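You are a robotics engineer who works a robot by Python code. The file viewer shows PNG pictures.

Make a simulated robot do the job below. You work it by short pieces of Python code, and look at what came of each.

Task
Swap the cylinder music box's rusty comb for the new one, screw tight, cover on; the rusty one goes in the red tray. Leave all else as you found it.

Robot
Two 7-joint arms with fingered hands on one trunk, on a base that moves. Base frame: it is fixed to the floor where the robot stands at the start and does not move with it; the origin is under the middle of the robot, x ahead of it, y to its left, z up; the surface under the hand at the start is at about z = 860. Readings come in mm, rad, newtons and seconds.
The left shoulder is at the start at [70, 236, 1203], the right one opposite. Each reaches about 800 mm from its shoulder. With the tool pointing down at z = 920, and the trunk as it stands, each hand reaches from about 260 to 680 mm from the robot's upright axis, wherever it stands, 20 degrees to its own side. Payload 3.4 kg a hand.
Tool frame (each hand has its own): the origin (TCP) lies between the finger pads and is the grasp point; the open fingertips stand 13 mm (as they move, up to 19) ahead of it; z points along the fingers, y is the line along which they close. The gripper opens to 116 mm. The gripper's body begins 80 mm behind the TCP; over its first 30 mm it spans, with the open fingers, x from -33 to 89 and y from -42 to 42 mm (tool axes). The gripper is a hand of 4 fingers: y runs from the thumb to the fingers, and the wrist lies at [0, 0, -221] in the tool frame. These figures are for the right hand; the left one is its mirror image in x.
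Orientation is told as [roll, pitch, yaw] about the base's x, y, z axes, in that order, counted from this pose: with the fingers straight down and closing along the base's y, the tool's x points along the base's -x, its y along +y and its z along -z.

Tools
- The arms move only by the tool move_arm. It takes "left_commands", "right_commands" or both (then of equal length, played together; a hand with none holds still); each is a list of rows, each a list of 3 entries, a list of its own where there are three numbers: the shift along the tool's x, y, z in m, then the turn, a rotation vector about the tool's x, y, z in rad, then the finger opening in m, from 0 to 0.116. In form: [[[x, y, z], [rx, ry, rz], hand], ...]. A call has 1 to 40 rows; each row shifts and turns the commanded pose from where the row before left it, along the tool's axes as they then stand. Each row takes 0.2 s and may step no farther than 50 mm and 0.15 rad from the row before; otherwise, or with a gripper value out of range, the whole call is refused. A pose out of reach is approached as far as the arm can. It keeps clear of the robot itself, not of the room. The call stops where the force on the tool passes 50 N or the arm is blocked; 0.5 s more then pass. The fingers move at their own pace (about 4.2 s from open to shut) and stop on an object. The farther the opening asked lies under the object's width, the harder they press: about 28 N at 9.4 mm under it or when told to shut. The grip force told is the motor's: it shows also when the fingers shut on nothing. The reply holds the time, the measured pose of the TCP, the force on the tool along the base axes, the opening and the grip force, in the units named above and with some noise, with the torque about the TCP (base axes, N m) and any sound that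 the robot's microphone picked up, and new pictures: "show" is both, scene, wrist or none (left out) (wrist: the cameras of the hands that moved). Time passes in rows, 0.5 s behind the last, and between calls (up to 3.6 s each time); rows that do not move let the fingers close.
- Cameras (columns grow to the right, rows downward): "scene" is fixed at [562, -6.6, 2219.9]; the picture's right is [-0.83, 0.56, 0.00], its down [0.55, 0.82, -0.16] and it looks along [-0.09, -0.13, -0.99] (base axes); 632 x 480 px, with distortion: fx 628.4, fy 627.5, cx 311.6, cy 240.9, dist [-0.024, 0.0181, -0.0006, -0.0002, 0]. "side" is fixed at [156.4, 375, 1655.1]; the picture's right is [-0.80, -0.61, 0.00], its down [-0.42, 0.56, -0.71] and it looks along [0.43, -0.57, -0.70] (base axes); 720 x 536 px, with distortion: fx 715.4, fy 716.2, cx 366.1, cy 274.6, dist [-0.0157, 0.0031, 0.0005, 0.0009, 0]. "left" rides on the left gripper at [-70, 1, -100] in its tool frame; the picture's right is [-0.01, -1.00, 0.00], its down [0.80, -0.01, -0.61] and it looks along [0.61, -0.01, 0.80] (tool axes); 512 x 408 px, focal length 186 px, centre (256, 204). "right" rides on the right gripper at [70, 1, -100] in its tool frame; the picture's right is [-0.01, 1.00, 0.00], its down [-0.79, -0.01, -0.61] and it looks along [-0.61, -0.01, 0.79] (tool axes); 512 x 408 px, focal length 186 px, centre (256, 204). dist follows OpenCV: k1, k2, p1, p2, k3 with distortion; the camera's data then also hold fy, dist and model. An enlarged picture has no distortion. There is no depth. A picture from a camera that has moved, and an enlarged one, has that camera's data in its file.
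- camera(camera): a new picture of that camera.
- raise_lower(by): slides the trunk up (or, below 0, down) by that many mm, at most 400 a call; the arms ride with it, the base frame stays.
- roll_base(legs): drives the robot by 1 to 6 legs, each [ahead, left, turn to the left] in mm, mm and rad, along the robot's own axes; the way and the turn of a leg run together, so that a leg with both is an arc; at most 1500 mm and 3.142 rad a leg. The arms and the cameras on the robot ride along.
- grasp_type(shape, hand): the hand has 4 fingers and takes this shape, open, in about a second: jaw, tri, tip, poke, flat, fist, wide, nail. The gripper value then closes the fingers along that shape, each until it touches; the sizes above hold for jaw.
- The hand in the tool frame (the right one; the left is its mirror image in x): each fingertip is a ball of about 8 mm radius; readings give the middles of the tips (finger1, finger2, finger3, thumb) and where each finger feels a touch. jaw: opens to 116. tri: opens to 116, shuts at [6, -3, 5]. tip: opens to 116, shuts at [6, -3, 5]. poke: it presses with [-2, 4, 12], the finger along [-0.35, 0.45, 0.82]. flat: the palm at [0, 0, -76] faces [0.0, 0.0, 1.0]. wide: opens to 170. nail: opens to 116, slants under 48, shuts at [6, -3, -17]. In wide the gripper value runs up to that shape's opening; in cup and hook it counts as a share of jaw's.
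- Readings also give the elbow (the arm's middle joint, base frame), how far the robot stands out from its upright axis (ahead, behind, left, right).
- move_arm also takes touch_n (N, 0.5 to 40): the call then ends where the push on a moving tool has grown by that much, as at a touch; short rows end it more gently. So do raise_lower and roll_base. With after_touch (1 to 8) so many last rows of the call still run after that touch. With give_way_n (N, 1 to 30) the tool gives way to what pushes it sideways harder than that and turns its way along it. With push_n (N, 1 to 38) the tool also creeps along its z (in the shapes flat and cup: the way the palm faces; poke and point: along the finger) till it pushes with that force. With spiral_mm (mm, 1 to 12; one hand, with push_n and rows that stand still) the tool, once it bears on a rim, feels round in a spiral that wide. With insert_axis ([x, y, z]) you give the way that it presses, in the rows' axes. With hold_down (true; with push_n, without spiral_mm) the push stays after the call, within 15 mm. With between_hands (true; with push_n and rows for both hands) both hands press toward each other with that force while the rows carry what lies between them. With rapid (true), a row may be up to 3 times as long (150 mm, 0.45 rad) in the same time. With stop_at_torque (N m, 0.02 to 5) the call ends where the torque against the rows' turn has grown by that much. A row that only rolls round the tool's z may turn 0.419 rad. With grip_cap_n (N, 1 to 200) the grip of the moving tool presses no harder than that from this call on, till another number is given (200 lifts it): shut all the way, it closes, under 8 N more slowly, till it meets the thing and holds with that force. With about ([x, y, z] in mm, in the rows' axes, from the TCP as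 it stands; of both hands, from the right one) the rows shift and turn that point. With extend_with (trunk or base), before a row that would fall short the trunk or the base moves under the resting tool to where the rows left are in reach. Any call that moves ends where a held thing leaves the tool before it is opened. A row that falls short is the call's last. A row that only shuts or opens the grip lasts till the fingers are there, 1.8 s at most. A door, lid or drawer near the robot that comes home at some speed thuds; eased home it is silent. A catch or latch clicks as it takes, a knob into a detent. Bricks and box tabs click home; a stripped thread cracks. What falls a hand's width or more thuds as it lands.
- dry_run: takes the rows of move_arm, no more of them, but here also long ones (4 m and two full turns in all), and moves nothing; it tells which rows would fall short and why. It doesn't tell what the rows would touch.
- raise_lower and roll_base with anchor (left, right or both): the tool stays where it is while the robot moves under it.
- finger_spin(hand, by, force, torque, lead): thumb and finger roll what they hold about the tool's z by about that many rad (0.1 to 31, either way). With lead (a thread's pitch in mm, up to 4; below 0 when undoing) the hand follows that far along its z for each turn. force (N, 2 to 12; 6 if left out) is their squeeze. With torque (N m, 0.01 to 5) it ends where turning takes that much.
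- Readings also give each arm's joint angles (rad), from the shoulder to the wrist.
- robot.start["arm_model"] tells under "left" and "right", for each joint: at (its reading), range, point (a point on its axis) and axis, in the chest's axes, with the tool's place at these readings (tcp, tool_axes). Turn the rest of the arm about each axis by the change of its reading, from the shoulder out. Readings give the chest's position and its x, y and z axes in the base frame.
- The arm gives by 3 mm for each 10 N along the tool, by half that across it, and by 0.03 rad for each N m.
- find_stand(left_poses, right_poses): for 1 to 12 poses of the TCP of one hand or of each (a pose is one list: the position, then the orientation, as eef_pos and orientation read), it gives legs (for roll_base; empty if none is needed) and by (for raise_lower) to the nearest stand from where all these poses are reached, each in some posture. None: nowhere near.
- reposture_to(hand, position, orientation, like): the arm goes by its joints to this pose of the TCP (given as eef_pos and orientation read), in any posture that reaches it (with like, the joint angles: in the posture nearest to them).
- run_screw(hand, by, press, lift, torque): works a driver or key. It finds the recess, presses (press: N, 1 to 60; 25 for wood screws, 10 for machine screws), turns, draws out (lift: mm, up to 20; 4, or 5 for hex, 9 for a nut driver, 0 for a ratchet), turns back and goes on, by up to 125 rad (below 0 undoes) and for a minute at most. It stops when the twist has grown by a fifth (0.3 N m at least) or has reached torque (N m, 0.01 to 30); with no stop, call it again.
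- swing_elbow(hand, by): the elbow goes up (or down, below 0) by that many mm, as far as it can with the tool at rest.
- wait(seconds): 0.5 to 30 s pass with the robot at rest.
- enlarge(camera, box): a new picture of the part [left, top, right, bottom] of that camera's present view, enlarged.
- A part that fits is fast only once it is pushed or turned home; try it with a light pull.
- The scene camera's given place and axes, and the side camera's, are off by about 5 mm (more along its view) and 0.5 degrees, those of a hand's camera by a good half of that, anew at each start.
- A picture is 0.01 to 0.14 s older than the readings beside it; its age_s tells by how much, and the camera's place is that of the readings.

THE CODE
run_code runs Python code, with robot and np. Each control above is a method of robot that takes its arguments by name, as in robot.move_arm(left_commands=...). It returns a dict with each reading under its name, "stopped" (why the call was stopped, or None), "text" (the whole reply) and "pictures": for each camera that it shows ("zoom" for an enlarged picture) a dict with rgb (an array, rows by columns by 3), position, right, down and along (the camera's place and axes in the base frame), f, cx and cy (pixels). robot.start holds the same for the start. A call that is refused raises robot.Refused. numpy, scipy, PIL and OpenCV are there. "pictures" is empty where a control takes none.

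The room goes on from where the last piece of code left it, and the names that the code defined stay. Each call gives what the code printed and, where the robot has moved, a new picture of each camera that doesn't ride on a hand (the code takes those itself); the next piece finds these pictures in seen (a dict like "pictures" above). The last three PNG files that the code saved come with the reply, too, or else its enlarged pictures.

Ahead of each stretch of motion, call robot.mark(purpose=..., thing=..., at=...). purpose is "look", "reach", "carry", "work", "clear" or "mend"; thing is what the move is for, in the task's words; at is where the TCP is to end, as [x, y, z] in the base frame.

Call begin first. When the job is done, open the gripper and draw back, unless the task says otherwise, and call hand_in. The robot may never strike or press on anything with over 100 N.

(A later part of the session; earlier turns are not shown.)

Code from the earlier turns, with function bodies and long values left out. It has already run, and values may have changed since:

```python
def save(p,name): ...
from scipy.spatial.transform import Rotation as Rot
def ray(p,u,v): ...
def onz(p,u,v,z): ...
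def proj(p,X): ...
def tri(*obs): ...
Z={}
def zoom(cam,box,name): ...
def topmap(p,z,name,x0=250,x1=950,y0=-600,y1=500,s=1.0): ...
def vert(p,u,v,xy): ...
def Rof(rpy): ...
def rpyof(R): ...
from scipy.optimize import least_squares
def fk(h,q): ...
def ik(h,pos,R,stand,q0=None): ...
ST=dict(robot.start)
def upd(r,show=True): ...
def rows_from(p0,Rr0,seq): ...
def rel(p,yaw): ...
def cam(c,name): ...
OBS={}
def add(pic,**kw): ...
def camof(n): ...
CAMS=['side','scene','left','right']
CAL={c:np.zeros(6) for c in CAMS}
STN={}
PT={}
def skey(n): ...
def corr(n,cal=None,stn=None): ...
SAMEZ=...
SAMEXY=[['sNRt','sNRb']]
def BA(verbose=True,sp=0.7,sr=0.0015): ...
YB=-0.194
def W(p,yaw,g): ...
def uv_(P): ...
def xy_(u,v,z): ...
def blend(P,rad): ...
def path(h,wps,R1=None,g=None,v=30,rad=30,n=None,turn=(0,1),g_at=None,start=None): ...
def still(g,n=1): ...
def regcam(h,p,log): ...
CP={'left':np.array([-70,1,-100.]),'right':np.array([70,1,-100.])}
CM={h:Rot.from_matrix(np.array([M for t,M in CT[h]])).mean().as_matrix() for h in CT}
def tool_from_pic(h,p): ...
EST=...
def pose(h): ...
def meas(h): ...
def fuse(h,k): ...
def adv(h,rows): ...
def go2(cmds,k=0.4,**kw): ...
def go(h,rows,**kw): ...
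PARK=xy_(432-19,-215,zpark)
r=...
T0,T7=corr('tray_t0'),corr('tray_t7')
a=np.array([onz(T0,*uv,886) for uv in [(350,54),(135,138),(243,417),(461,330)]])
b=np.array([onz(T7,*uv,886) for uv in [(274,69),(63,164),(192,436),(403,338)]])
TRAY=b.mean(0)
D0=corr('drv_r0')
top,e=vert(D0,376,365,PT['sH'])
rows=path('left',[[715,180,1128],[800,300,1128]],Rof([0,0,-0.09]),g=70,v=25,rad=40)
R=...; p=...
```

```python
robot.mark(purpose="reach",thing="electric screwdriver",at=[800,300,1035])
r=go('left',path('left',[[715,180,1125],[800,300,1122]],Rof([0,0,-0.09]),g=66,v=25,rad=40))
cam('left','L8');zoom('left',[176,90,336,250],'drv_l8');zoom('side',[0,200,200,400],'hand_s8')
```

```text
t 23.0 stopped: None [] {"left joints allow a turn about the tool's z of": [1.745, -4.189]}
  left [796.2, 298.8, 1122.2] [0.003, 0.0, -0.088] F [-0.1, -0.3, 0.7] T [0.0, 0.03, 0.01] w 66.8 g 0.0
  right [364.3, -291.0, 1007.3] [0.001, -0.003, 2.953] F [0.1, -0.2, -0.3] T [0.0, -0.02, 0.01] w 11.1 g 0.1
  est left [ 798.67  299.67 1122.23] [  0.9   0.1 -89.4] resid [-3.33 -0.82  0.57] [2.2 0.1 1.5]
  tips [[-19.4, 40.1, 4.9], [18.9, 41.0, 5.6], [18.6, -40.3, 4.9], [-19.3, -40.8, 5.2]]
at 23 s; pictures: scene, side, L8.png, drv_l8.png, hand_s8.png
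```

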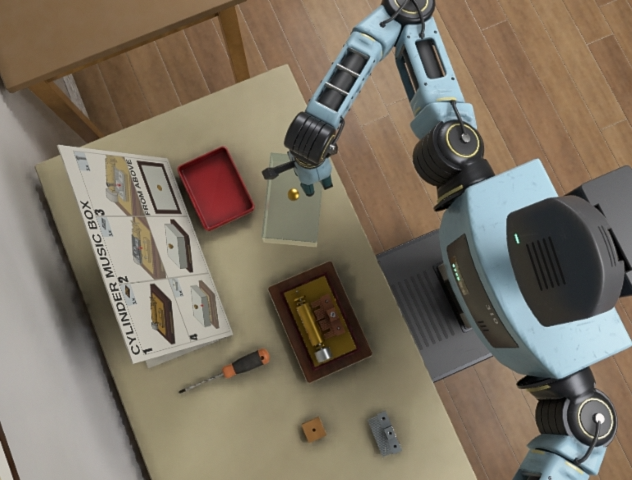

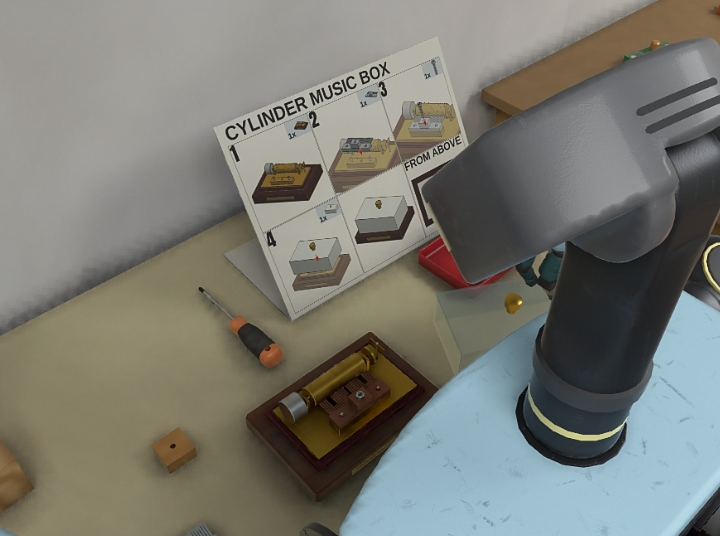

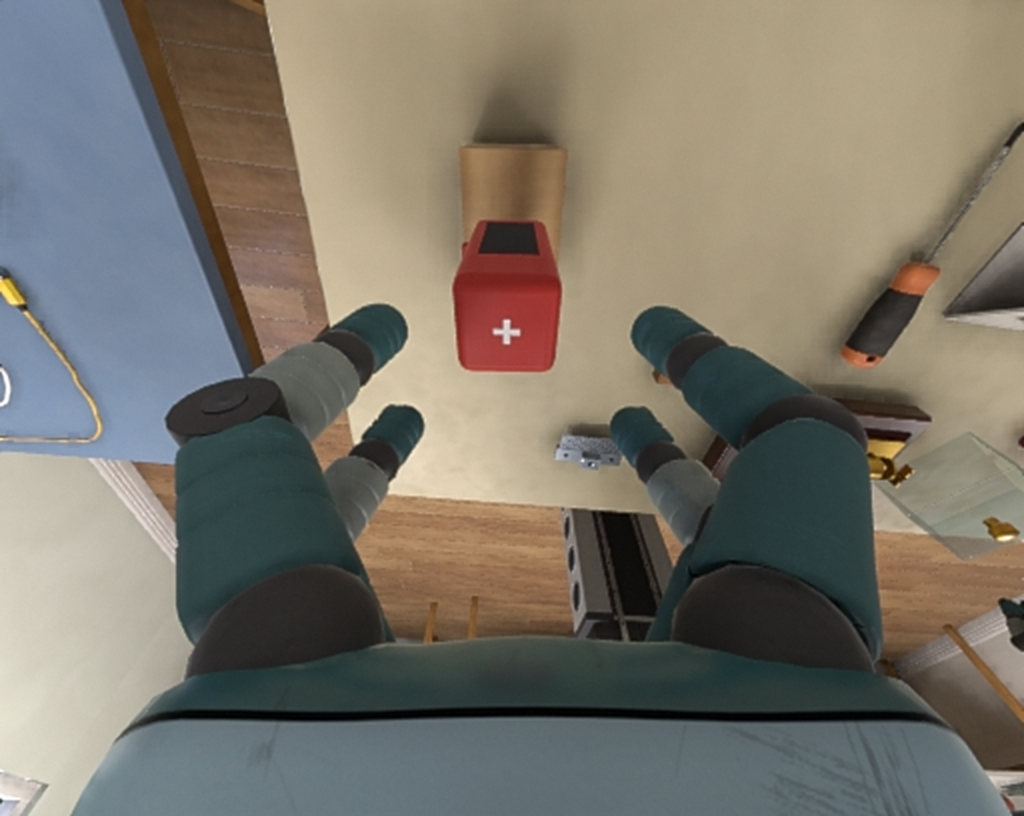

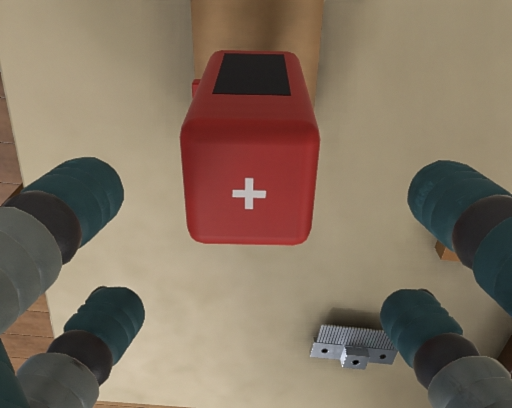

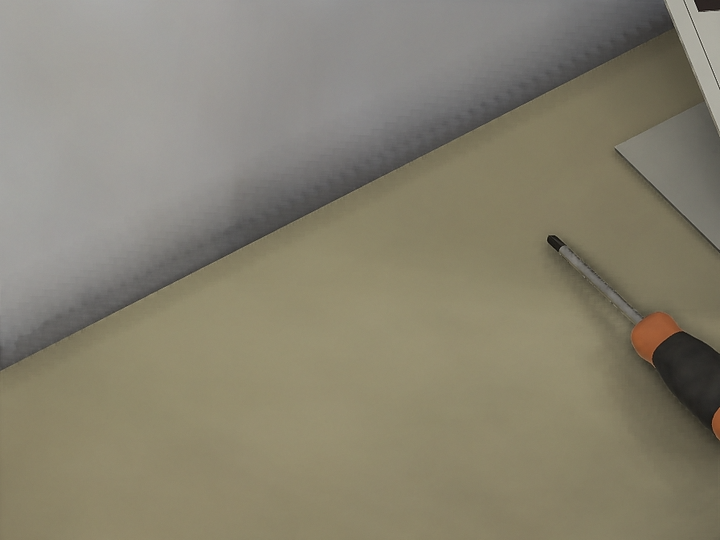

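```python
TOBS=[]
ft=np.array(ST['left_fingertips'])
for X,uv in zip([[-19,40.6,5],[19,40.6,5],[19,-40.6,5],[-19,-40.6,5]],[(91,189),(117.5,313),(407.5,316),(441,192)]): TOBS.append(('drv_l8',np.array(X,float),uv,3.0))
for X,uv in zip([[19,31,4.7],[-19,31,4.7],[-19,-31,4.7],[19,-31,4.7]],[(432,139),(407,305),(106,306),(71,141)]): TOBS.append(('knob_r3',np.array(X,float),uv,4.0))
def tcam(n,cal=None):
    h=camof(n); e=(CAL if cal is None else cal)[h]; M=CM[h]; M2=M@Rot.from_rotvec(e[3:]).as_matrix()
    q=dict(Z[n]); q.update(position=CP[h]+M@e[:3],right=M2[:,0],down=M2[:,1],along=M2[:,2]); return q
def BA(verbose=True,sp=0.9,sr=0.002):
    from collections import defaultdict
    cnt=defaultdict(set)
    for (n,k) in OBS: cnt[k].add(skey(n))
    names=[k for k in cnt if len(cnt[k])>1]
    obs=[(n,k,uv) for (n,k),uv in OBS.items() if k in names]
    pics=sorted({n for n,_,_ in obs}); sts=sorted({skey(n) for n in pics if camof(n) in('left','right')})
    X0=[tri(*[(corr(n),*uv) for n,kk,uv in obs if kk==k])[0] for k in names]
    x0=np.r_[np.concatenate([CAL[c] for c in CAMS]),np.concatenate([STN.get(s,np.zeros(6)) for s in sts]),np.concatenate(X0)]
    def un(x):
        cal={c:x[6*i:6*i+6] for i,c in enumerate(CAMS)}; stn={s:x[24+6*i:30+6*i] for i,s in enumerate(sts)}; o=24+6*len(sts)
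        return cal,stn,{k:x[o+3*i:o+3*i+3] for i,k in enumerate(names)}
    def f(x):
        cal,stn,P=un(x); C={n:corr(n,cal,stn) for n in pics}
        r=[(proj(C[n],P[k])-uv)/1.3 for n,k,uv in obs]
        r+=[(proj(tcam(n,cal),X)-uv)/sg for n,X,uv,sg in TOBS]
        for c in CAMS: r.append(cal[c]/(np.array([5,5,8,.009,.009,.009]) if c in('side','scene') else np.array([2.5,2.5,3,.005,.005,.005])))
        for s in sts: r.append(stn[s]/np.array([sp]*3+[sr]*3))
        for g in SAMEZ:
            g=[k for k in g if k in P]
            if len(g)>1: z=np.array([P[k][2] for k in g]); r.append((z-z.mean())/0.2)
        for g in SAMEXY:
            if all(k in P for k in g): r.append((P[g[0]]-P[g[1]])[:2]/0.3)
        return np.concatenate(r)
    s=least_squares(f,x0,x_scale='jac',loss='soft_l1',f_scale=2.0)
    cal,stn,P=un(s.x); CAL.update(cal);STN.update(stn);PT.update(P)
    sd=np.sqrt(np.diag(np.linalg.inv(s.jac.T@s.jac))); sc_,ss_,sP=un(sd)
    res=s.fun[:2*len(obs)].reshape(-1,2)*1.3
    print('rms px',np.sqrt((res**2).mean()).round(2),[(n,k,e.round(1)) for (n,k,_),e in zip(obs,res) if np.linalg.norm(e)>3],'tips',s.fun[2*len(obs):2*len(obs)+2*len(TOBS)].round(1))
    for c in CAMS: print(c,CAL[c][:3],CAL[c][3:]*1000,'+-',sc_[c][:3])
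    for k in (names if verbose is True else (verbose or [])):
        if k in P: print(k,P[k],sP[k])
add('drv_l8',dTop=(249,193.5),nC=(356,362.3),nL=(324.5,351),nR=(382.5,356));add('drv_r0',dTop=(376,365))
BA(['dTop','sH','sNRb','screw','nC','pinL','pinR'])
C=corr('drv_l8'); zt=PT['dTop'][2]
for uv in [(180.5,140),(185.5,225),(320,143),(311.5,227)]: print(onz(C,*uv,zt-5))
for uv in [(205,243),(295,245)]: print(onz(C,*uv,zt-2.5))
zoom('left',[220,120,290,190],'top_l8')
```

```text
rms px 0.61 [] tips [-0.2 -0.2  0.1  0.4  0.1  0.1 -0.  -0.2 -0.1 -0.6 -0.4  0.1  0.2  0.3
  0.2 -0.4]
side [ 1.03 -0.25 -3.94] [ 2.71 -0.07 -0.61] +- [2.68 2.95 2.14]
scene [-0.26 -1.88  0.59] [13.5   6.49  6.55] +- [3.95 3.94 3.15]
left [-1.62  0.35  4.8 ] [ 1.35 -1.25  0.37] +- [0.52 0.48 0.8 ]
right [2.43 0.03 1.25] [ 0.72 -0.8  -0.01] +- [0.38 0.42 0.78]
dTop [ 800.8   303.25 1086.54] [0.98 0.9  1.04]
sH [800.41 301.4  930.2 ] [1.02 1.13 1.08]
sNRb [745.02 272.   860.5 ] [0.92 0.96 1.15]
screw [479.65 -38.94 937.16] [0.52 0.5  0.88]
nC [517.83 225.69 889.8 ] [0.7  0.78 0.98]
pinL [485.29  -9.38 924.35] [0.52 0.49 0.86]
pinR [473.73 -68.45 924.17] [0.53 0.49 0.87]
[ 816.99  322.16 1081.54]
[ 788.74  325.55 1081.54]
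[ 812.81  281.26 1081.54]
[ 784.67  284.04 1081.54]
[ 782.84  319.69 1084.04]
[ 779.68  289.81 1084.04]
at 23 s; pictures: top_l8.png
```

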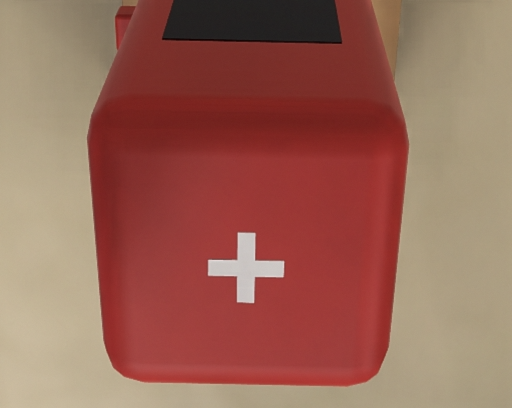

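```python
def tool_BA(n):
    h=camof(n); C=corr(n); Tc=tcam(n)
    Mw=np.array([C['right'],C['down'],C['along']]).T; Mt=np.array([Tc['right'],Tc['down'],Tc['along']]).T
    Rt=Rot.from_matrix(Mw@Mt.T).as_matrix(); return C['position']-Rt@Tc['position'],Rt
p,Rt=tool_BA('drv_l8'); print(p,rpyof(Rt),Rt.T@(PT['dTop']-p))
EST['left']=(p,Rt)
YD=-0.108
tgt=np.array([800.6,302.7,1019])
robot.mark(purpose="reach",thing="electric screwdriver",at=list(map(float,tgt)))
r=go('left',path('left',[[800.6,302.7,1100],tgt],Rof([0,0,YD]),g=56,v=16,rad=10,turn=(0,0.4)))
zoom('left',[136,70,376,260],'drv_l9')
```

```text
[ 797.37  299.25 1122.84] [ 0.    0.   -0.09] [-3.09  4.25 36.31]
t 25.4 stopped: None [] {"left joints allow a turn about the tool's z of": [1.745, -4.014]}
  left [800.9, 304.4, 1021.5] [-0.001, -0.004, -0.104] F [0.2, 0.6, 0.8] T [-0.01, 0.01, 0.0] w 56.3 g 0.1
  right [364.4, -290.9, 1007.3] [0.001, -0.003, 2.953] F [0.3, -0.1, -0.5] T [-0.01, 0.0, 0.01] w 11.1 g 0.0
  est left [ 800.52  303.33 1019.82] [  -0.1   -1.7 -106.1] resid [-0.19  1.57  2.04] [-0.8 -4.2  4.8]
  tips [[-18.9, 35.9, 4.9], [19.2, 35.7, 4.9], [19.7, -36.0, 3.6], [-19.2, -36.3, 4.7]]
at 25 s; pictures: scene, side, drv_l9.png
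```

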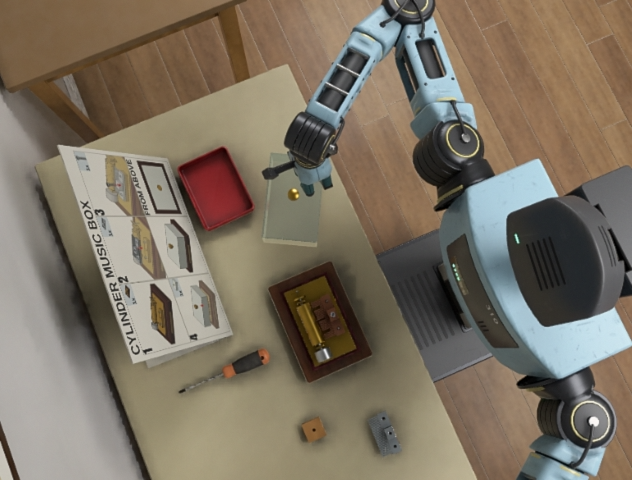

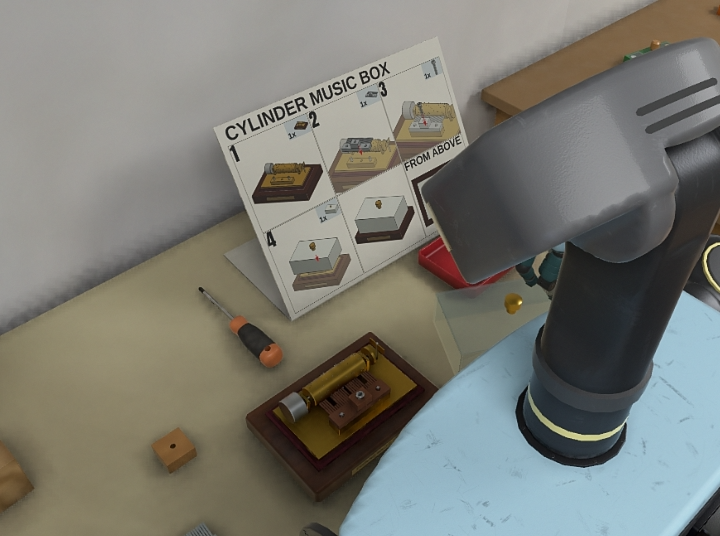

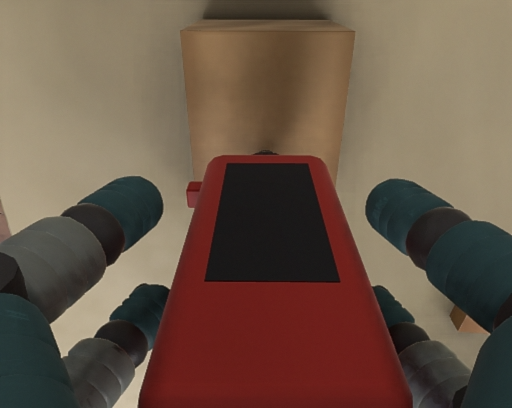

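```python
add('drv_l8',p1=(222,53),p2=(286,54),p3=(291,96),p4=(212,95));add('top_l8',dTop=(246,268),p3=(342,42.5),p4=(162,39))
add('drv_l9',p1=(226,163),p2=(308,164),p3=(340,282),p4=(205,281))
BA(['p1','p2','p3','p4','dTop','sH'])
p,Rt=tool_BA('drv_l9'); print(p,rpyof(Rt)*1000)
for k in ['p1','p2','p3','p4','dTop','sH']: print(k,Rt.T@(PT[k]-p))
zoom('left',[220,110,300,174],'hole_l9')
```

```text
rms px 0.61 [] tips [-0.3 -0.2  0.1  0.4  0.1  0.1 -0.  -0.2 -0.1 -0.6 -0.4  0.1  0.2  0.2
  0.2 -0.5]
side [ 1.12 -0.25 -3.96] [ 2.7  -0.19 -0.78] +- [2.68 2.95 2.11]
scene [-0.25 -1.84  0.6 ] [13.52  6.47  6.28] +- [3.95 3.94 3.11]
left [-1.62  0.34  4.83] [ 1.27 -1.22  0.09] +- [0.52 0.48 0.8 ]
right [2.4  0.03 1.24] [ 0.68 -0.64 -0.21] +- [0.37 0.42 0.78]
p1 [822.09 314.29 989.27] [1.79 1.02 6.12]
p2 [819.42 287.11 989.6 ] [1.78 0.92 5.76]
p3 [ 819.72  288.03 1055.28] [1.12 0.74 2.2 ]
p4 [ 822.17  314.04 1054.97] [1.13 0.77 2.28]
dTop [ 800.55  303.28 1086.61] [0.88 0.71 1.03]
sH [800.28 301.48 930.25] [1.01 1.07 1.07]
[ 800.23  304.09 1020.57] [   0.29   -4.85 -102.32]
p1 [-20.55  12.37  31.4 ]
p2 [-20.67 -14.94  31.06]
p3 [-21.19 -13.97 -34.61]
p4 [-20.98  12.15 -34.3 ]
dTop [ -0.72  -0.75 -66.04]
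sH [ 0.12 -2.62 90.32]
at 25 s; pictures: hole_l9.png
```

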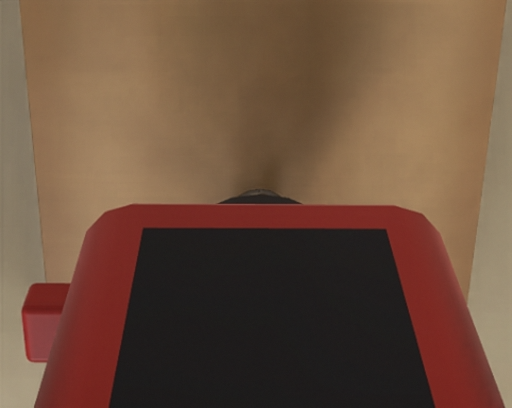

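```python
r=go('left',still(0,2)); DRV_GRIP=pose('left')
zoom('left',[136,70,376,260],'drv_l10');zoom('left',[220,110,300,174],'hole_l10')
```

```text
t 27.1 stopped: None [] {"left joints allow a turn about the tool's z of": [1.745, -4.014], 'right_mean force': [0.04, 0.04, -0.03], 'left_mean force': [-0.31, -0.35, 0.08], 'left_touch': [[-18.5, 21.3, 3.5], [17.1, 20.6, 4.9], [16.3, -21.9, 3.8], [-19.2, -21.2, 4.5]]}
  left [799.9, 304.5, 1019.3] [-0.002, -0.002, -0.104] F [0.0, -0.6, -0.5] T [-0.01, 0.06, 0.03] w 37.8 g 19.5
  right [364.4, -290.9, 1007.4] [0.001, -0.003, 2.953] F [0.8, 0.6, 0.4] T [0.01, 0.01, -0.04] w 11.1 g 0.0
  est left [ 800.49  303.71 1019.51] [  -1.    -2.1 -104.9] resid [-0.1   0.96 -0.78] [-2.2 -0.7  2.9]
  tips [[-19.3, 25.9, 3.6], [19.1, 25.1, 3.6], [18.5, -25.5, 4.4], [-19.0, -25.7, 3.8]]
at 27 s; pictures: scene, side, drv_l10.png, hole_l10.png
```

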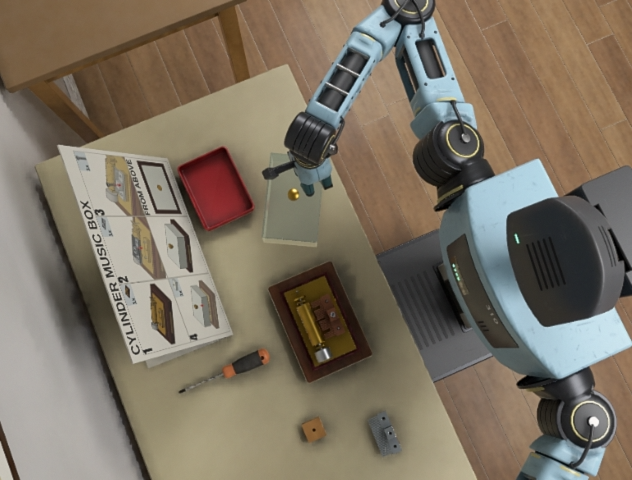

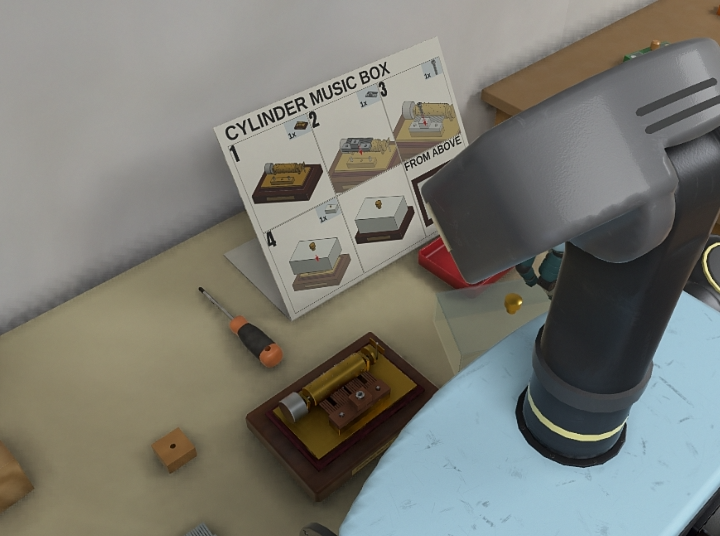

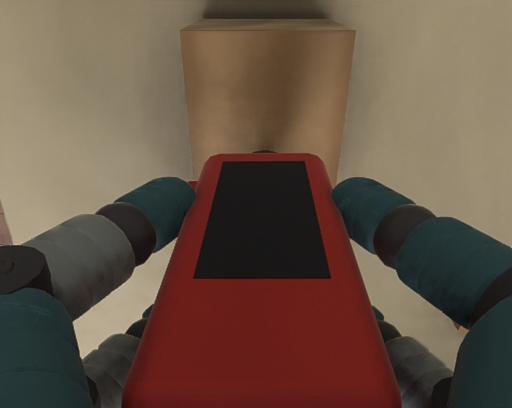

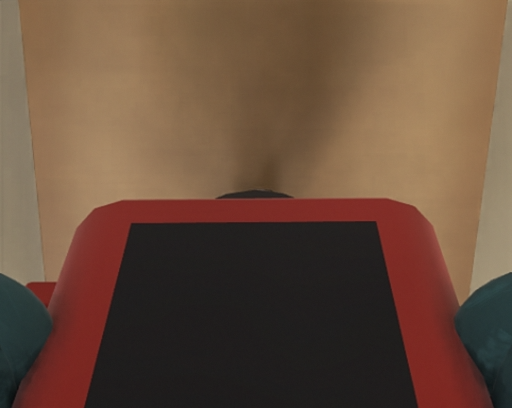

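```python
MEET=xy_(610,170,1140)
robot.mark(purpose="carry",thing="electric screwdriver",at=list(map(float,MEET)))
p,Rt=pose('left')
r=go('left',path('left',[p+[0,0,88]],g=0,v=13))
zoom('left',[136,70,376,260],'drv_l11');zoom('left',[220,110,300,174],'hole_l11')
```

```text
t 29.5 stopped: None [] {"left joints allow a turn about the tool's z of": [1.745, -4.189], 'left_touch': [[-18.9, 21.1, 4.6], [17.6, 19.8, 4.3], [15.4, -21.9, 4.1], [-19.8, -20.4, 4.4]]}
  left [802.3, 303.5, 1108.3] [-0.003, -0.002, -0.112] F [0.3, 0.2, -2.3] T [0.0, 0.02, -0.01] w 37.1 g 27.8
  right [364.7, -290.8, 1007.3] [0.001, -0.005, 2.953] F [0.5, 0.3, -0.3] T [0.0, 0.02, 0.0] w 11.1 g 0.1
  est left [ 800.92  303.54 1107.68] [  -1.5   -1.9 -107.5] resid [ 1.09 -0.43  0.44] [-1.3  0.4 -6.5]
  tips [[-19.3, 25.9, 3.6], [18.7, 23.8, 3.3], [18.9, -24.9, 3.9], [-19.3, -24.4, 4.5]]
at 30 s; pictures: scene, side, drv_l11.png, hole_l11.png
```

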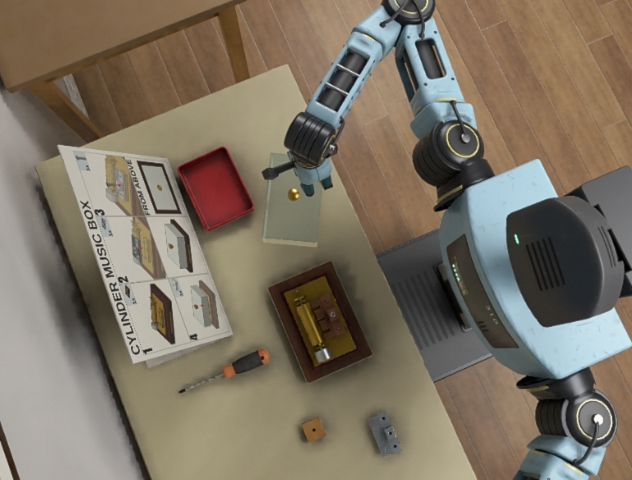

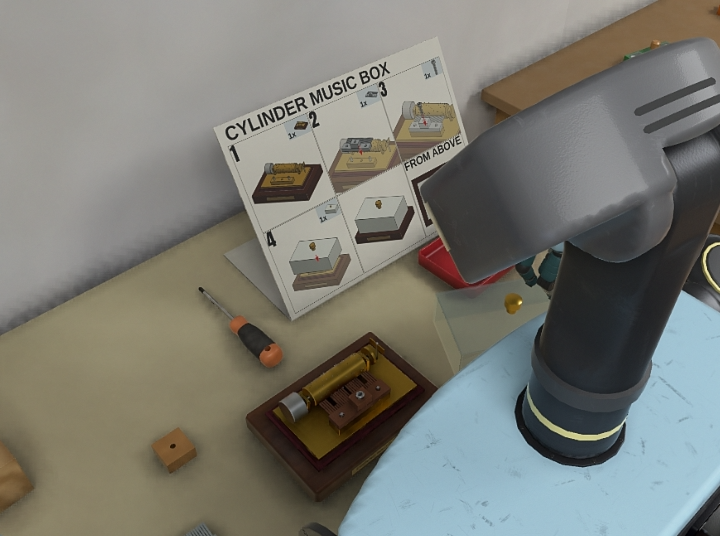

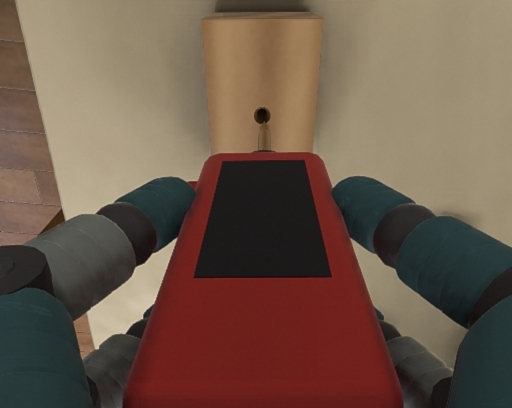

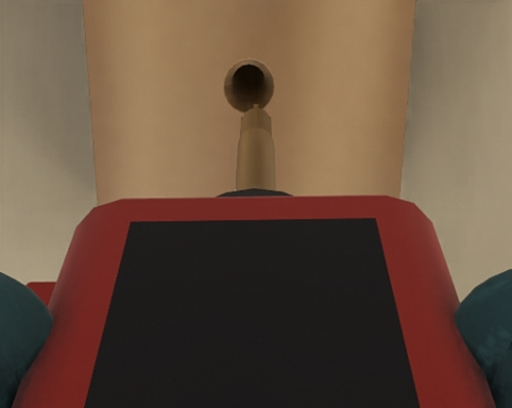

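```python
add('hole_l11',sH=(249,85.5)); BA(['sH'])
def tplane(n,u,v,axis,val):
    o,d=ray(tcam(n),u,v); return o+d*(val-o[axis])/d[axis]
print('tip',tplane('hole_l11',255.5,105,0,-1.0),'red',tplane('hole_l9',24,311,2,45),tplane('hole_l9',29,361,2,45),tplane('hole_l9',31,283,0,-5))
def Rpoint(yaw,th):
    d=np.array([np.cos(yaw),np.sin(yaw),0]); up=np.array([0,0,1.]); z=np.sin(th)*d-np.cos(th)*up; x=np.cos(th)*d+np.sin(th)*up
    return np.array([x,np.cross(z,x),z]).T
def spheres(h,g,drv=False):
    s=1 if h=='right' else -1; S=[]
    for x in(19,-19):
        for y in(1,-1):
            for t in np.linspace(0,1,5): S.append([x,y*((g/2+8)*(1-t)+t*(50+g*0.18)),5-42*t,9+4*t])
            for t in np.linspace(0,1,4): S.append([x,y*((50+g*0.18)*(1-t)+t*30),-37-48*t,13])
    S+=[[0,0,-115,45],[0,0,-165,38],[0,0,-221,55],[s*72,0,-102,24],[s*50,0,-135,18],[-s*50,0,-110,22]]
    if drv: S+=[[0,0,z,26] for z in(-50,-25,0,22)]+[[0,0,55,17],[0,27,50,7],[0,-20,50,7]]+[[0,0,z,4] for z in range(75,185,8)]
    return np.array(S,float)
def trace(h,rows):
    p,R=pose(h);out=[]
    for s,rv,g in rows: p=p+R@np.array(s)*1000;R=R@Rot.from_rotvec(rv).as_matrix();out.append((p,R,g*1000))
    return out
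SH={'right':np.array([162,99,1202])+Rot.from_euler('z',YB).apply([67,-236,0]),'left':np.array([162,99,1202])+Rot.from_euler('z',YB).apply([67,236,0])}
def check(rl,rr):
    tl=trace('left',rl) if rl else [(*pose('left'),40)]*len(rr); tr=trace('right',rr) if rr else [(*pose('right'),ST['right_gripper_width'])]*len(rl)
    for (pl,Rl,_),(pr,Rr,gr) in zip(tl,tr):
        A=spheres('left',40,True);B=spheres('right',gr); a=A[:,:3]@Rl.T+pl; b=B[:,:3]@Rr.T+pr
        d=np.linalg.norm(a[:,None]-b[None],axis=2)-A[:,3][:,None]-B[:,3][None]
        print('L',uv_(pl).round(),'R',uv_(pr).round(),'gap',d.min().round(),'wristR',np.linalg.norm(pr-221*Rr[:,2]-SH['right']).round(),'lowR',(b[:,2]-B[:,3]).min().round())
YM=0.25; MEET=xy_(620,170,1125); RLM=Rof([0,0,YM]); RRM=Rpoint(YM,np.radians(80))
dM=np.array([np.cos(YM),np.sin(YM),0])
bar=MEET+RLM@np.array([-1,3,52]); pre=bar-RRM@np.array([19,0,5])-45*dM
rl=path('left',[MEET],RLM,g=0,n=22)
rr=path('right',[xy_(500,-190,1060),xy_(555,60,1060),pre],RRM,g=80,n=22,rad=70,turn=(0.2,1))
check(rl,rr); print(robot.dry_run(left_commands=rl,right_commands=rr)['text']); print(max(np.linalg.norm(r[1]) for r in rr))
```

```text
rms px 0.61 [] tips [-0.3 -0.2  0.1  0.4  0.1  0.1 -0.  -0.2 -0.1 -0.6 -0.4  0.1  0.2  0.2
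  0.2 -0.5]
side [ 1.03 -0.27 -3.85] [ 2.69 -0.06 -0.64] +- [2.66 2.94 1.94]
scene [-0.25 -1.82  0.71] [13.54  6.48  6.41] +- [3.95 3.93 2.92]
left [-1.6   0.32  4.83] [ 1.14 -1.34  0.15] +- [0.51 0.47 0.8 ]
right [2.42 0.03 1.23] [ 0.66 -0.73 -0.1 ] +- [0.37 0.42 0.78]
sH [800.29 301.34 930.31] [0.87 0.87 0.98]
tip [ -1.    -2.8  156.08] red [-4.83 28.35 45.  ] [ 2.07 28.37 45.  ] [-5.   28.61 53.6 ]
L [ 726.  450. 1108.] R [ 417. -215. 1008.] gap 591.0 wristR 238.0 lowR 994.0
L [ 724.  442. 1108.] R [ 426. -212. 1014.] gap 575.0 wristR 246.0 lowR 1000.0
L [ 719.  430. 1109.] R [ 442. -208. 1024.] gap 550.0 wristR 260.0 lowR 1010.0
L [ 713.  415. 1110.] R [ 460. -199. 1035.] gap 518.0 wristR 276.0 lowR 1021.0
L [ 708.  400. 1111.] R [ 477. -186. 1044.] gap 483.0 wristR 289.0 lowR 1030.0
L [ 702.  385. 1112.] R [ 491. -170. 1051.] gap 446.0 wristR 298.0 lowR 1037.0
L [ 696.  371. 1113.] R [ 502. -150. 1055.] gap 409.0 wristR 298.0 lowR 1040.0
L [ 691.  356. 1114.] R [ 511. -129. 1058.] gap 372.0 wristR 291.0 lowR 1041.0
L [ 685.  341. 1115.] R [ 518. -107. 1060.] gap 337.0 wristR 277.0 lowR 1040.0
L [ 679.  326. 1115.] R [ 523.  -85. 1060.] gap 303.0 wristR 259.0 lowR 1038.0
L [ 674.  311. 1116.] R [ 528.  -63. 1060.] gap 271.0 wristR 238.0 lowR 1035.0
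L [ 668.  296. 1117.] R [ 533.  -41. 1060.] gap 242.0 wristR 218.0 lowR 1033.0
L [ 662.  281. 1118.] R [ 538.  -18. 1060.] gap 214.0 wristR 200.0 lowR 1031.0
L [ 657.  267. 1119.] R [ 543.    4. 1060.] gap 184.0 wristR 188.0 lowR 1030.0
L [ 651.  252. 1120.] R [ 547.   27. 1060.] gap 155.0 wristR 183.0 lowR 1029.0
L [ 645.  237. 1121.] R [ 552.   49. 1059.] gap 126.0 wristR 187.0 lowR 1029.0
L [ 640.  222. 1122.] R [ 557.   72. 1059.] gap 98.0 wristR 198.0 lowR 1028.0
L [ 634.  207. 1123.] R [ 561.   94. 1058.] gap 74.0 wristR 214.0 lowR 1017.0
L [ 628.  192. 1124.] R [ 565.  117. 1057.] gap 50.0 wristR 232.0 lowR 1009.0
L [ 624.  180. 1124.] R [ 569.  135. 1056.] gap 39.0 wristR 247.0 lowR 1005.0
L [ 621.  172. 1125.] R [ 571.  147. 1055.] gap 36.0 wristR 256.0 lowR 1003.0
L [ 620.  170. 1125.] R [ 572.  150. 1055.] gap 34.0 wristR 259.0 lowR 1003.0
right hand would fall short: row 12, 13, 14, 15, 16, 17, 18, 19 (row 12: joint 4 at its end (1 is at the shoulder); short by 19.0 mm and 0.122 rad; another posture of the arm reaches the last pose; with extend_with the robot looks for a place from which the rows are in reach)
left fingertips at the last pose, as now bent (base frame): [[653.0, 78.0, 1121.0], [617.0, 66.0, 1121.0], [629.0, 19.0, 1121.0], [666.0, 28.0, 1121.0]]
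right fingertips at the last pose, as now bent (base frame): [[601.0, 28.0, 1074.0], [594.0, 26.0, 1036.0], [588.0, 51.0, 1036.0], [595.0, 54.0, 1073.0]]
0.14307217179895576
at 30 s; pictures: scene, side
```

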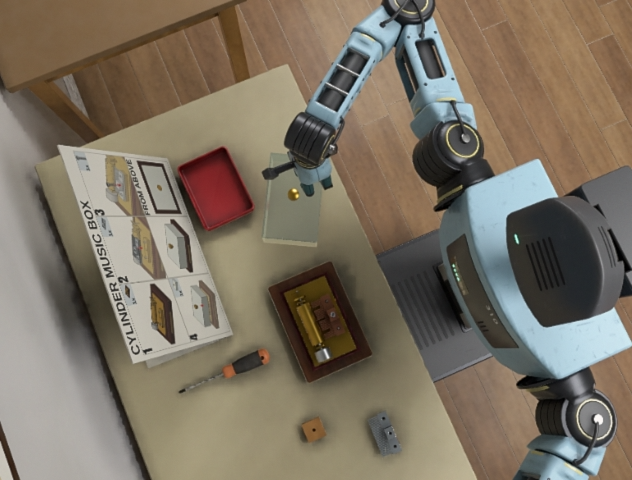

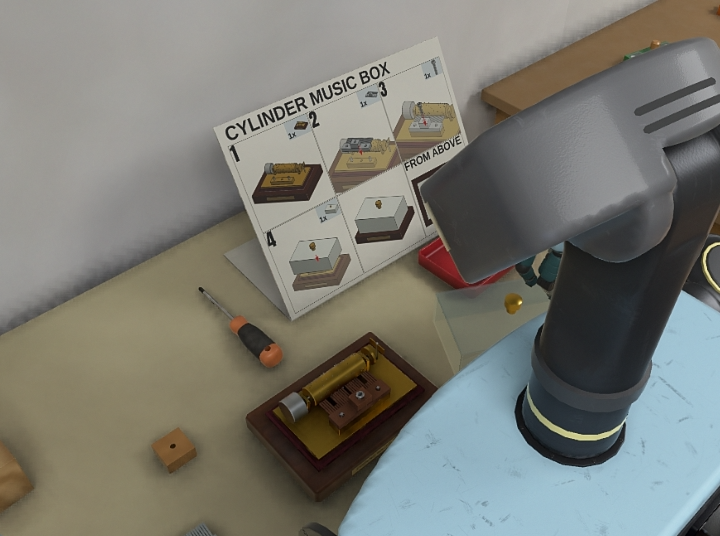

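```python
def gap(pl,Rl,pr,Rr,gr,skip_tips=True):
    A=spheres('left',40,True);B=spheres('right',gr)
    if skip_tips: B=B[B[:,2]<-20]
    a=A[:,:3]@Rl.T+pl; b=B[:,:3]@Rr.T+pr
    d=np.linalg.norm(a[:,None]-b[None],axis=2)-A[:,3][:,None]-B[:,3][None]; i,j=np.unravel_index(d.argmin(),d.shape); return round(d.min()),A[i,:3].round(),B[j,:3].round()
st=(160,99,YB,0)
for (u,v) in [(600,150),(560,130)]:
  for ym in [0.6,0.85,1.1]:
    for th in [65,72]:
        M=xy_(u,v,1125);Rl=Rof([0,0,ym]);Rr=Rpoint(ym,np.radians(th)); pr=M+Rl@np.array([-1,0,52])-Rr@np.array([19,0,5]); d=np.array([np.cos(ym),np.sin(ym),0])
        q,e,mg=ik('right',pr,Rr,st,np.array([1.7,0.6,-1.7,2.1,-1.5,0.8,0]))
        print(u,v,ym,th,gap(M,Rl,pr,Rr,80),np.linalg.norm(pr-45*d-221*Rr[:,2]-SH['right']).round(),q,round(e,1))
```

```text
600 150 0.6 65 (24, array([  0.,   0., -50.]), array([  72.,    0., -102.])) 231.0 [ 0.67  0.71 -0.91  2.38 -2.64  1.   -0.99] 0.0
600 150 0.6 72 (26, array([ 0., 27., 50.]), array([ 19., -60., -26.])) 232.0 [ 0.23  0.44 -0.6   2.38 -2.72  0.98 -1.39] 0.0
600 150 0.85 65 (24, array([  0.,   0., -50.]), array([  72.,    0., -102.])) 271.0 [ 0.81  0.86 -0.97  2.26 -2.16  0.73 -1.34] 0.0
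600 150 0.85 72 (26, array([ 0., 27., 50.]), array([ 19., -60., -26.])) 273.0 [ 0.52  0.76 -0.75  2.26 -2.2   0.69 -1.53] 0.0
600 150 1.1 65 (24, array([  0.,   0., -50.]), array([  72.,    0., -102.])) 327.0 [ 1.    0.9  -1.11  2.08 -1.53  0.63 -1.94] 0.0
600 150 1.1 72 (26, array([ 0., 27., 50.]), array([ 19., -60., -26.])) 330.0 [ 1.98  0.82 -2.3   2.07 -2.24 -0.23 -0.9 ] 0.0
560 130 0.6 65 (24, array([  0.,   0., -50.]), array([  72.,    0., -102.])) 188.0 [ 0.39  0.68 -0.7   2.51 -2.65  1.09 -1.14] 7.6
560 130 0.6 72 (26, array([ 0., 27., 50.]), array([ 19., -60., -26.])) 191.0 [ 0.    0.38 -0.48  2.51 -2.7   1.03 -1.55] 7.2
560 130 0.85 65 (24, array([  0.,   0., -50.]), array([  72.,    0., -102.])) 230.0 [ 0.58  0.93 -0.78  2.43 -2.19  0.78 -1.36] 0.0
560 130 0.85 72 (26, array([ 0., 27., 50.]), array([ 19., -60., -26.])) 233.0 [ 0.28  0.81 -0.57  2.42 -2.21  0.73 -1.57] 0.0
560 130 1.1 65 (24, array([  0.,   0., -50.]), array([  72.,    0., -102.])) 288.0 [ 0.93  1.05 -1.07  2.26 -1.55  0.6  -1.9 ] 0.0
560 130 1.1 72 (26, array([ 0., 27., 50.]), array([ 19., -60., -26.])) 292.0 [ 2.03  0.97 -2.35  2.24 -2.25 -0.18 -0.97] 0.0
at 30 s; pictures: none, as the robot has not moved
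```

```python
def wpath(h,wrist_wps,p1,R1,g,n,rad=70,turn=(0,1)):
    p0,Ra=pose(h); w0=p0-221*Ra[:,2]; w1=p1-221*R1[:,2]
    rows=path(h,list(wrist_wps)+[w1],R1,g=g,n=n,rad=rad,turn=turn,start=(w0,Ra))
    seq=[];p,R=w0,Ra
    for s,rv,gg in rows: p=p+R@np.array(s)*1000;R=R@Rot.from_rotvec(rv).as_matrix();seq.append((p+221*R[:,2],R,gg*1000))
    return rows_from(p0,Ra,seq)
YM=1.0; MEET=xy_(595,150,1128); RLM=Rof([0,0,YM]); RRM=Rpoint(YM,np.radians(63))
dM=np.array([np.cos(YM),np.sin(YM),0])
bar=MEET+RLM@np.array([-1,3,51]); pre=bar-RRM@np.array([19,0,5])-45*dM
rl=path('left',[MEET],RLM,g=0,n=22)
rr=wpath('right',[xy_(490,-170,1215)],pre,RRM,76,22)
check(rl,rr); print(robot.dry_run(left_commands=rl,right_commands=rr)['text']); print(max(np.linalg.norm(r[1]) for r in rr),max(np.linalg.norm(r[0]) for r in rr))
```

```text
L [ 726.  450. 1108.] R [ 415. -215. 1006.] gap 592.0 wristR 237.0 lowR 992.0
L [ 723.  442. 1108.] R [ 420. -213. 1006.] gap 580.0 wristR 239.0 lowR 992.0
L [ 717.  428. 1109.] R [ 429. -206. 1005.] gap 557.0 wristR 243.0 lowR 990.0
L [ 710.  412. 1110.] R [ 443. -197. 1003.] gap 528.0 wristR 248.0 lowR 987.0
L [ 703.  397. 1111.] R [ 459. -185. 1003.] gap 496.0 wristR 253.0 lowR 985.0
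L [ 696.  381. 1112.] R [ 476. -171. 1002.] gap 464.0 wristR 257.0 lowR 982.0
L [ 689.  365. 1114.] R [ 494. -154. 1003.] gap 430.0 wristR 262.0 lowR 980.0
L [ 682.  349. 1115.] R [ 511. -134. 1005.] gap 396.0 wristR 265.0 lowR 980.0
L [ 675.  333. 1116.] R [ 527. -113. 1008.] gap 361.0 wristR 269.0 lowR 981.0
L [ 668.  317. 1117.] R [ 542.  -91. 1013.] gap 328.0 wristR 272.0 lowR 984.0
L [ 661.  301. 1118.] R [ 554.  -68. 1019.] gap 297.0 wristR 275.0 lowR 989.0
L [ 654.  285. 1119.] R [ 563.  -44. 1027.] gap 263.0 wristR 278.0 lowR 995.0
L [ 647.  269. 1120.] R [ 570.  -21. 1035.] gap 229.0 wristR 280.0 lowR 1002.0
L [ 640.  253. 1121.] R [ 574.    1. 1043.] gap 195.0 wristR 282.0 lowR 1010.0
L [ 633.  237. 1122.] R [ 575.   21. 1050.] gap 165.0 wristR 285.0 lowR 1019.0
L [ 626.  222. 1123.] R [ 575.   40. 1057.] gap 135.0 wristR 287.0 lowR 1026.0
L [ 619.  206. 1124.] R [ 574.   57. 1062.] gap 107.0 wristR 289.0 lowR 1032.0
L [ 612.  190. 1125.] R [ 573.   71. 1065.] gap 82.0 wristR 291.0 lowR 1036.0
L [ 605.  174. 1126.] R [ 571.   84. 1066.] gap 59.0 wristR 292.0 lowR 1038.0
L [ 600.  161. 1127.] R [ 571.   92. 1065.] gap 44.0 wristR 294.0 lowR 1037.0
L [ 596.  153. 1128.] R [ 571.   97. 1063.] gap 36.0 wristR 295.0 lowR 1035.0
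L [ 595.  150. 1128.] R [ 571.   98. 1062.] gap 33.0 wristR 295.0 lowR 1034.0
every row is in reach
left fingertips at the last pose, as now bent (base frame): [[601.0, 63.0, 1124.0], [582.0, 30.0, 1124.0], [623.0, 3.0, 1124.0], [644.0, 35.0, 1124.0]]
right fingertips at the last pose, as now bent (base frame): [[598.0, -9.0, 1078.0], [588.0, -24.0, 1044.0], [566.0, -10.0, 1044.0], [575.0, 6.0, 1077.0]]
0.12383908386101308 0.027102262521947817
at 30 s; pictures: scene, side
```

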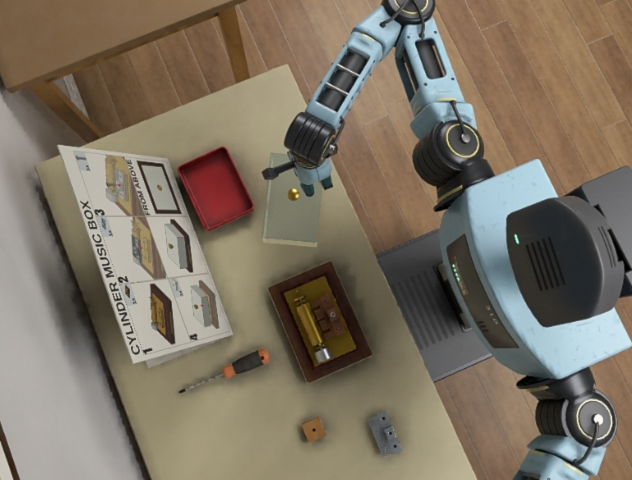

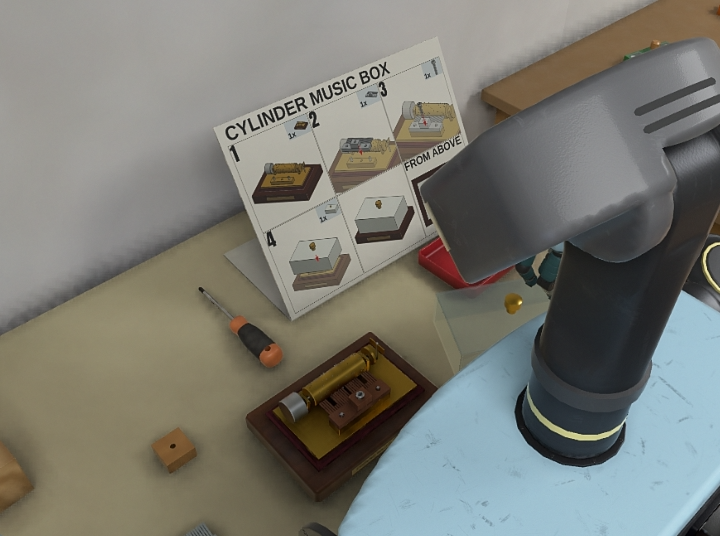

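```python
robot.mark(purpose="carry",thing="electric screwdriver",at=list(map(float,MEET)))
r=go2({'left':rl,'right':rr},k=0.7); print(r['right_joint angles'],r['left_joint angles'])
cam('right','R12');zoom('right',[176,20,336,220],'bar_r12');zoom('left',[220,110,300,174],'tip_l12')
```

```text
t 35.4 stopped: None [] {"left joints allow a turn about the tool's z of": [3.84, -2.618], 'left_touch': [[-18.3, 21.4, 4.1], [17.1, 20.2, 3.6], [15.5, -22.5, 3.8], [-18.8, -20.3, 3.8]], "right joints allow a turn about the tool's z of": [6.283, -1.222]}
  left [612.2, 31.7, 1127.6] [0.001, 0.001, 1.0] F [0.2, 0.6, -3.2] T [-0.06, 0.0, 0.03] w 37.7 g 27.8
  right [580.3, -13.4, 1060.7] [0.003, 1.096, -2.135] F [0.8, 0.3, 0.2] T [0.0, -0.02, 0.03] w 76.7 g 0.2
  est left [ 612.42   31.51 1127.33] [  0.5   1.3 999.6] resid [-0.48 -1.39 -0.95] [-1.2  1.6 -0.6]
  tips [[-19.3, 25.9, 3.6], [18.7, 25.2, 4.2], [18.9, -24.9, 3.9], [-19.3, -24.4, 4.5]]
  est right [ 580.05  -13.68 1061.99] [    1.4  1097.4 -2138.4] resid [ 0.94  0.36 -0.5 ] [-3.1  0.9  2.7]
  tips [[19.2, 44.9, 5.7], [-19.3, 45.9, 4.8], [-19.2, -46.2, 5.0], [19.0, -45.9, 5.3]]
[1.665, 1.145, -1.808, 2.286, -1.503, 0.339, -1.731] [1.834, 0.3, -1.443, 1.485, -1.333, 1.791, 0.85]
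at 35 s; pictures: scene, side, R12.png, bar_r12.png, tip_l12.png
```

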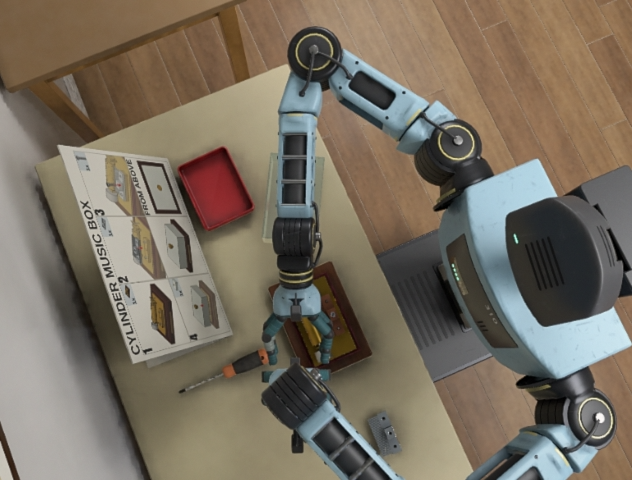

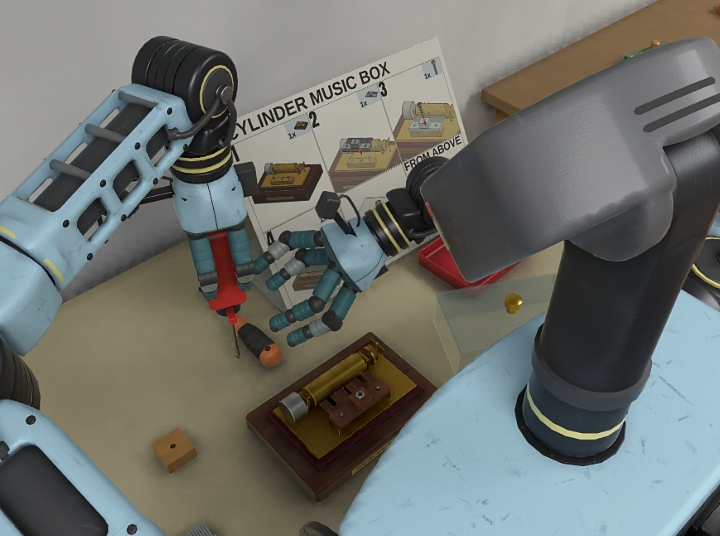

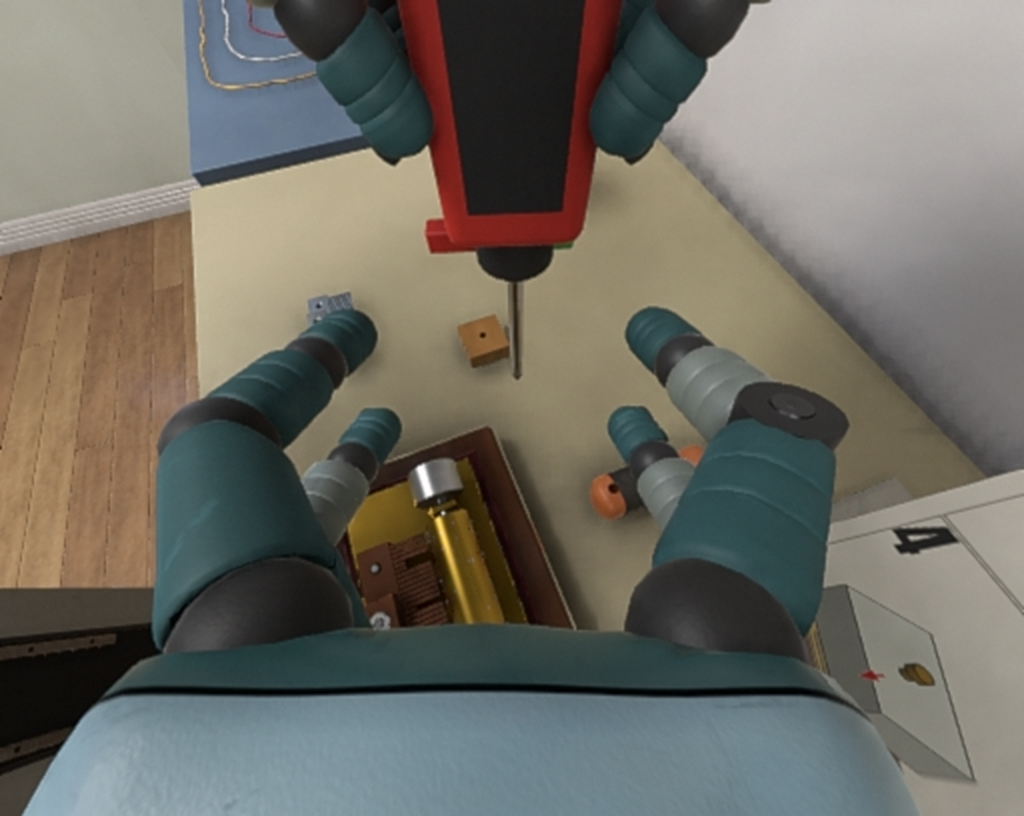

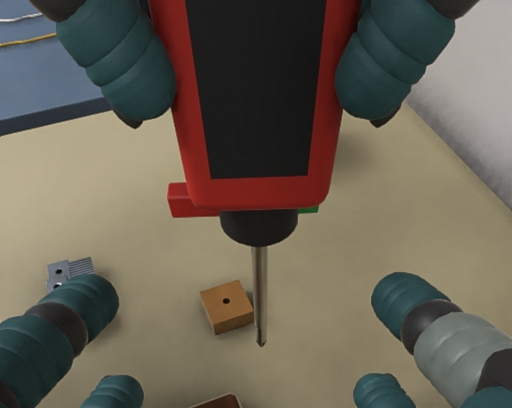

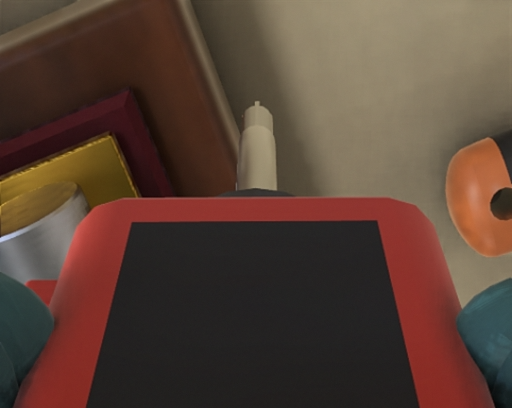

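```python
zoom('side',[180,280,300,370],'tip_s12');zoom('right',[220,145,290,201],'tip_r12');zoom('right',[205,85,295,157],'bar2_r12')
```

```text
at 35 s; pictures: tip_s12.png, tip_r12.png, bar2_r12.png
```

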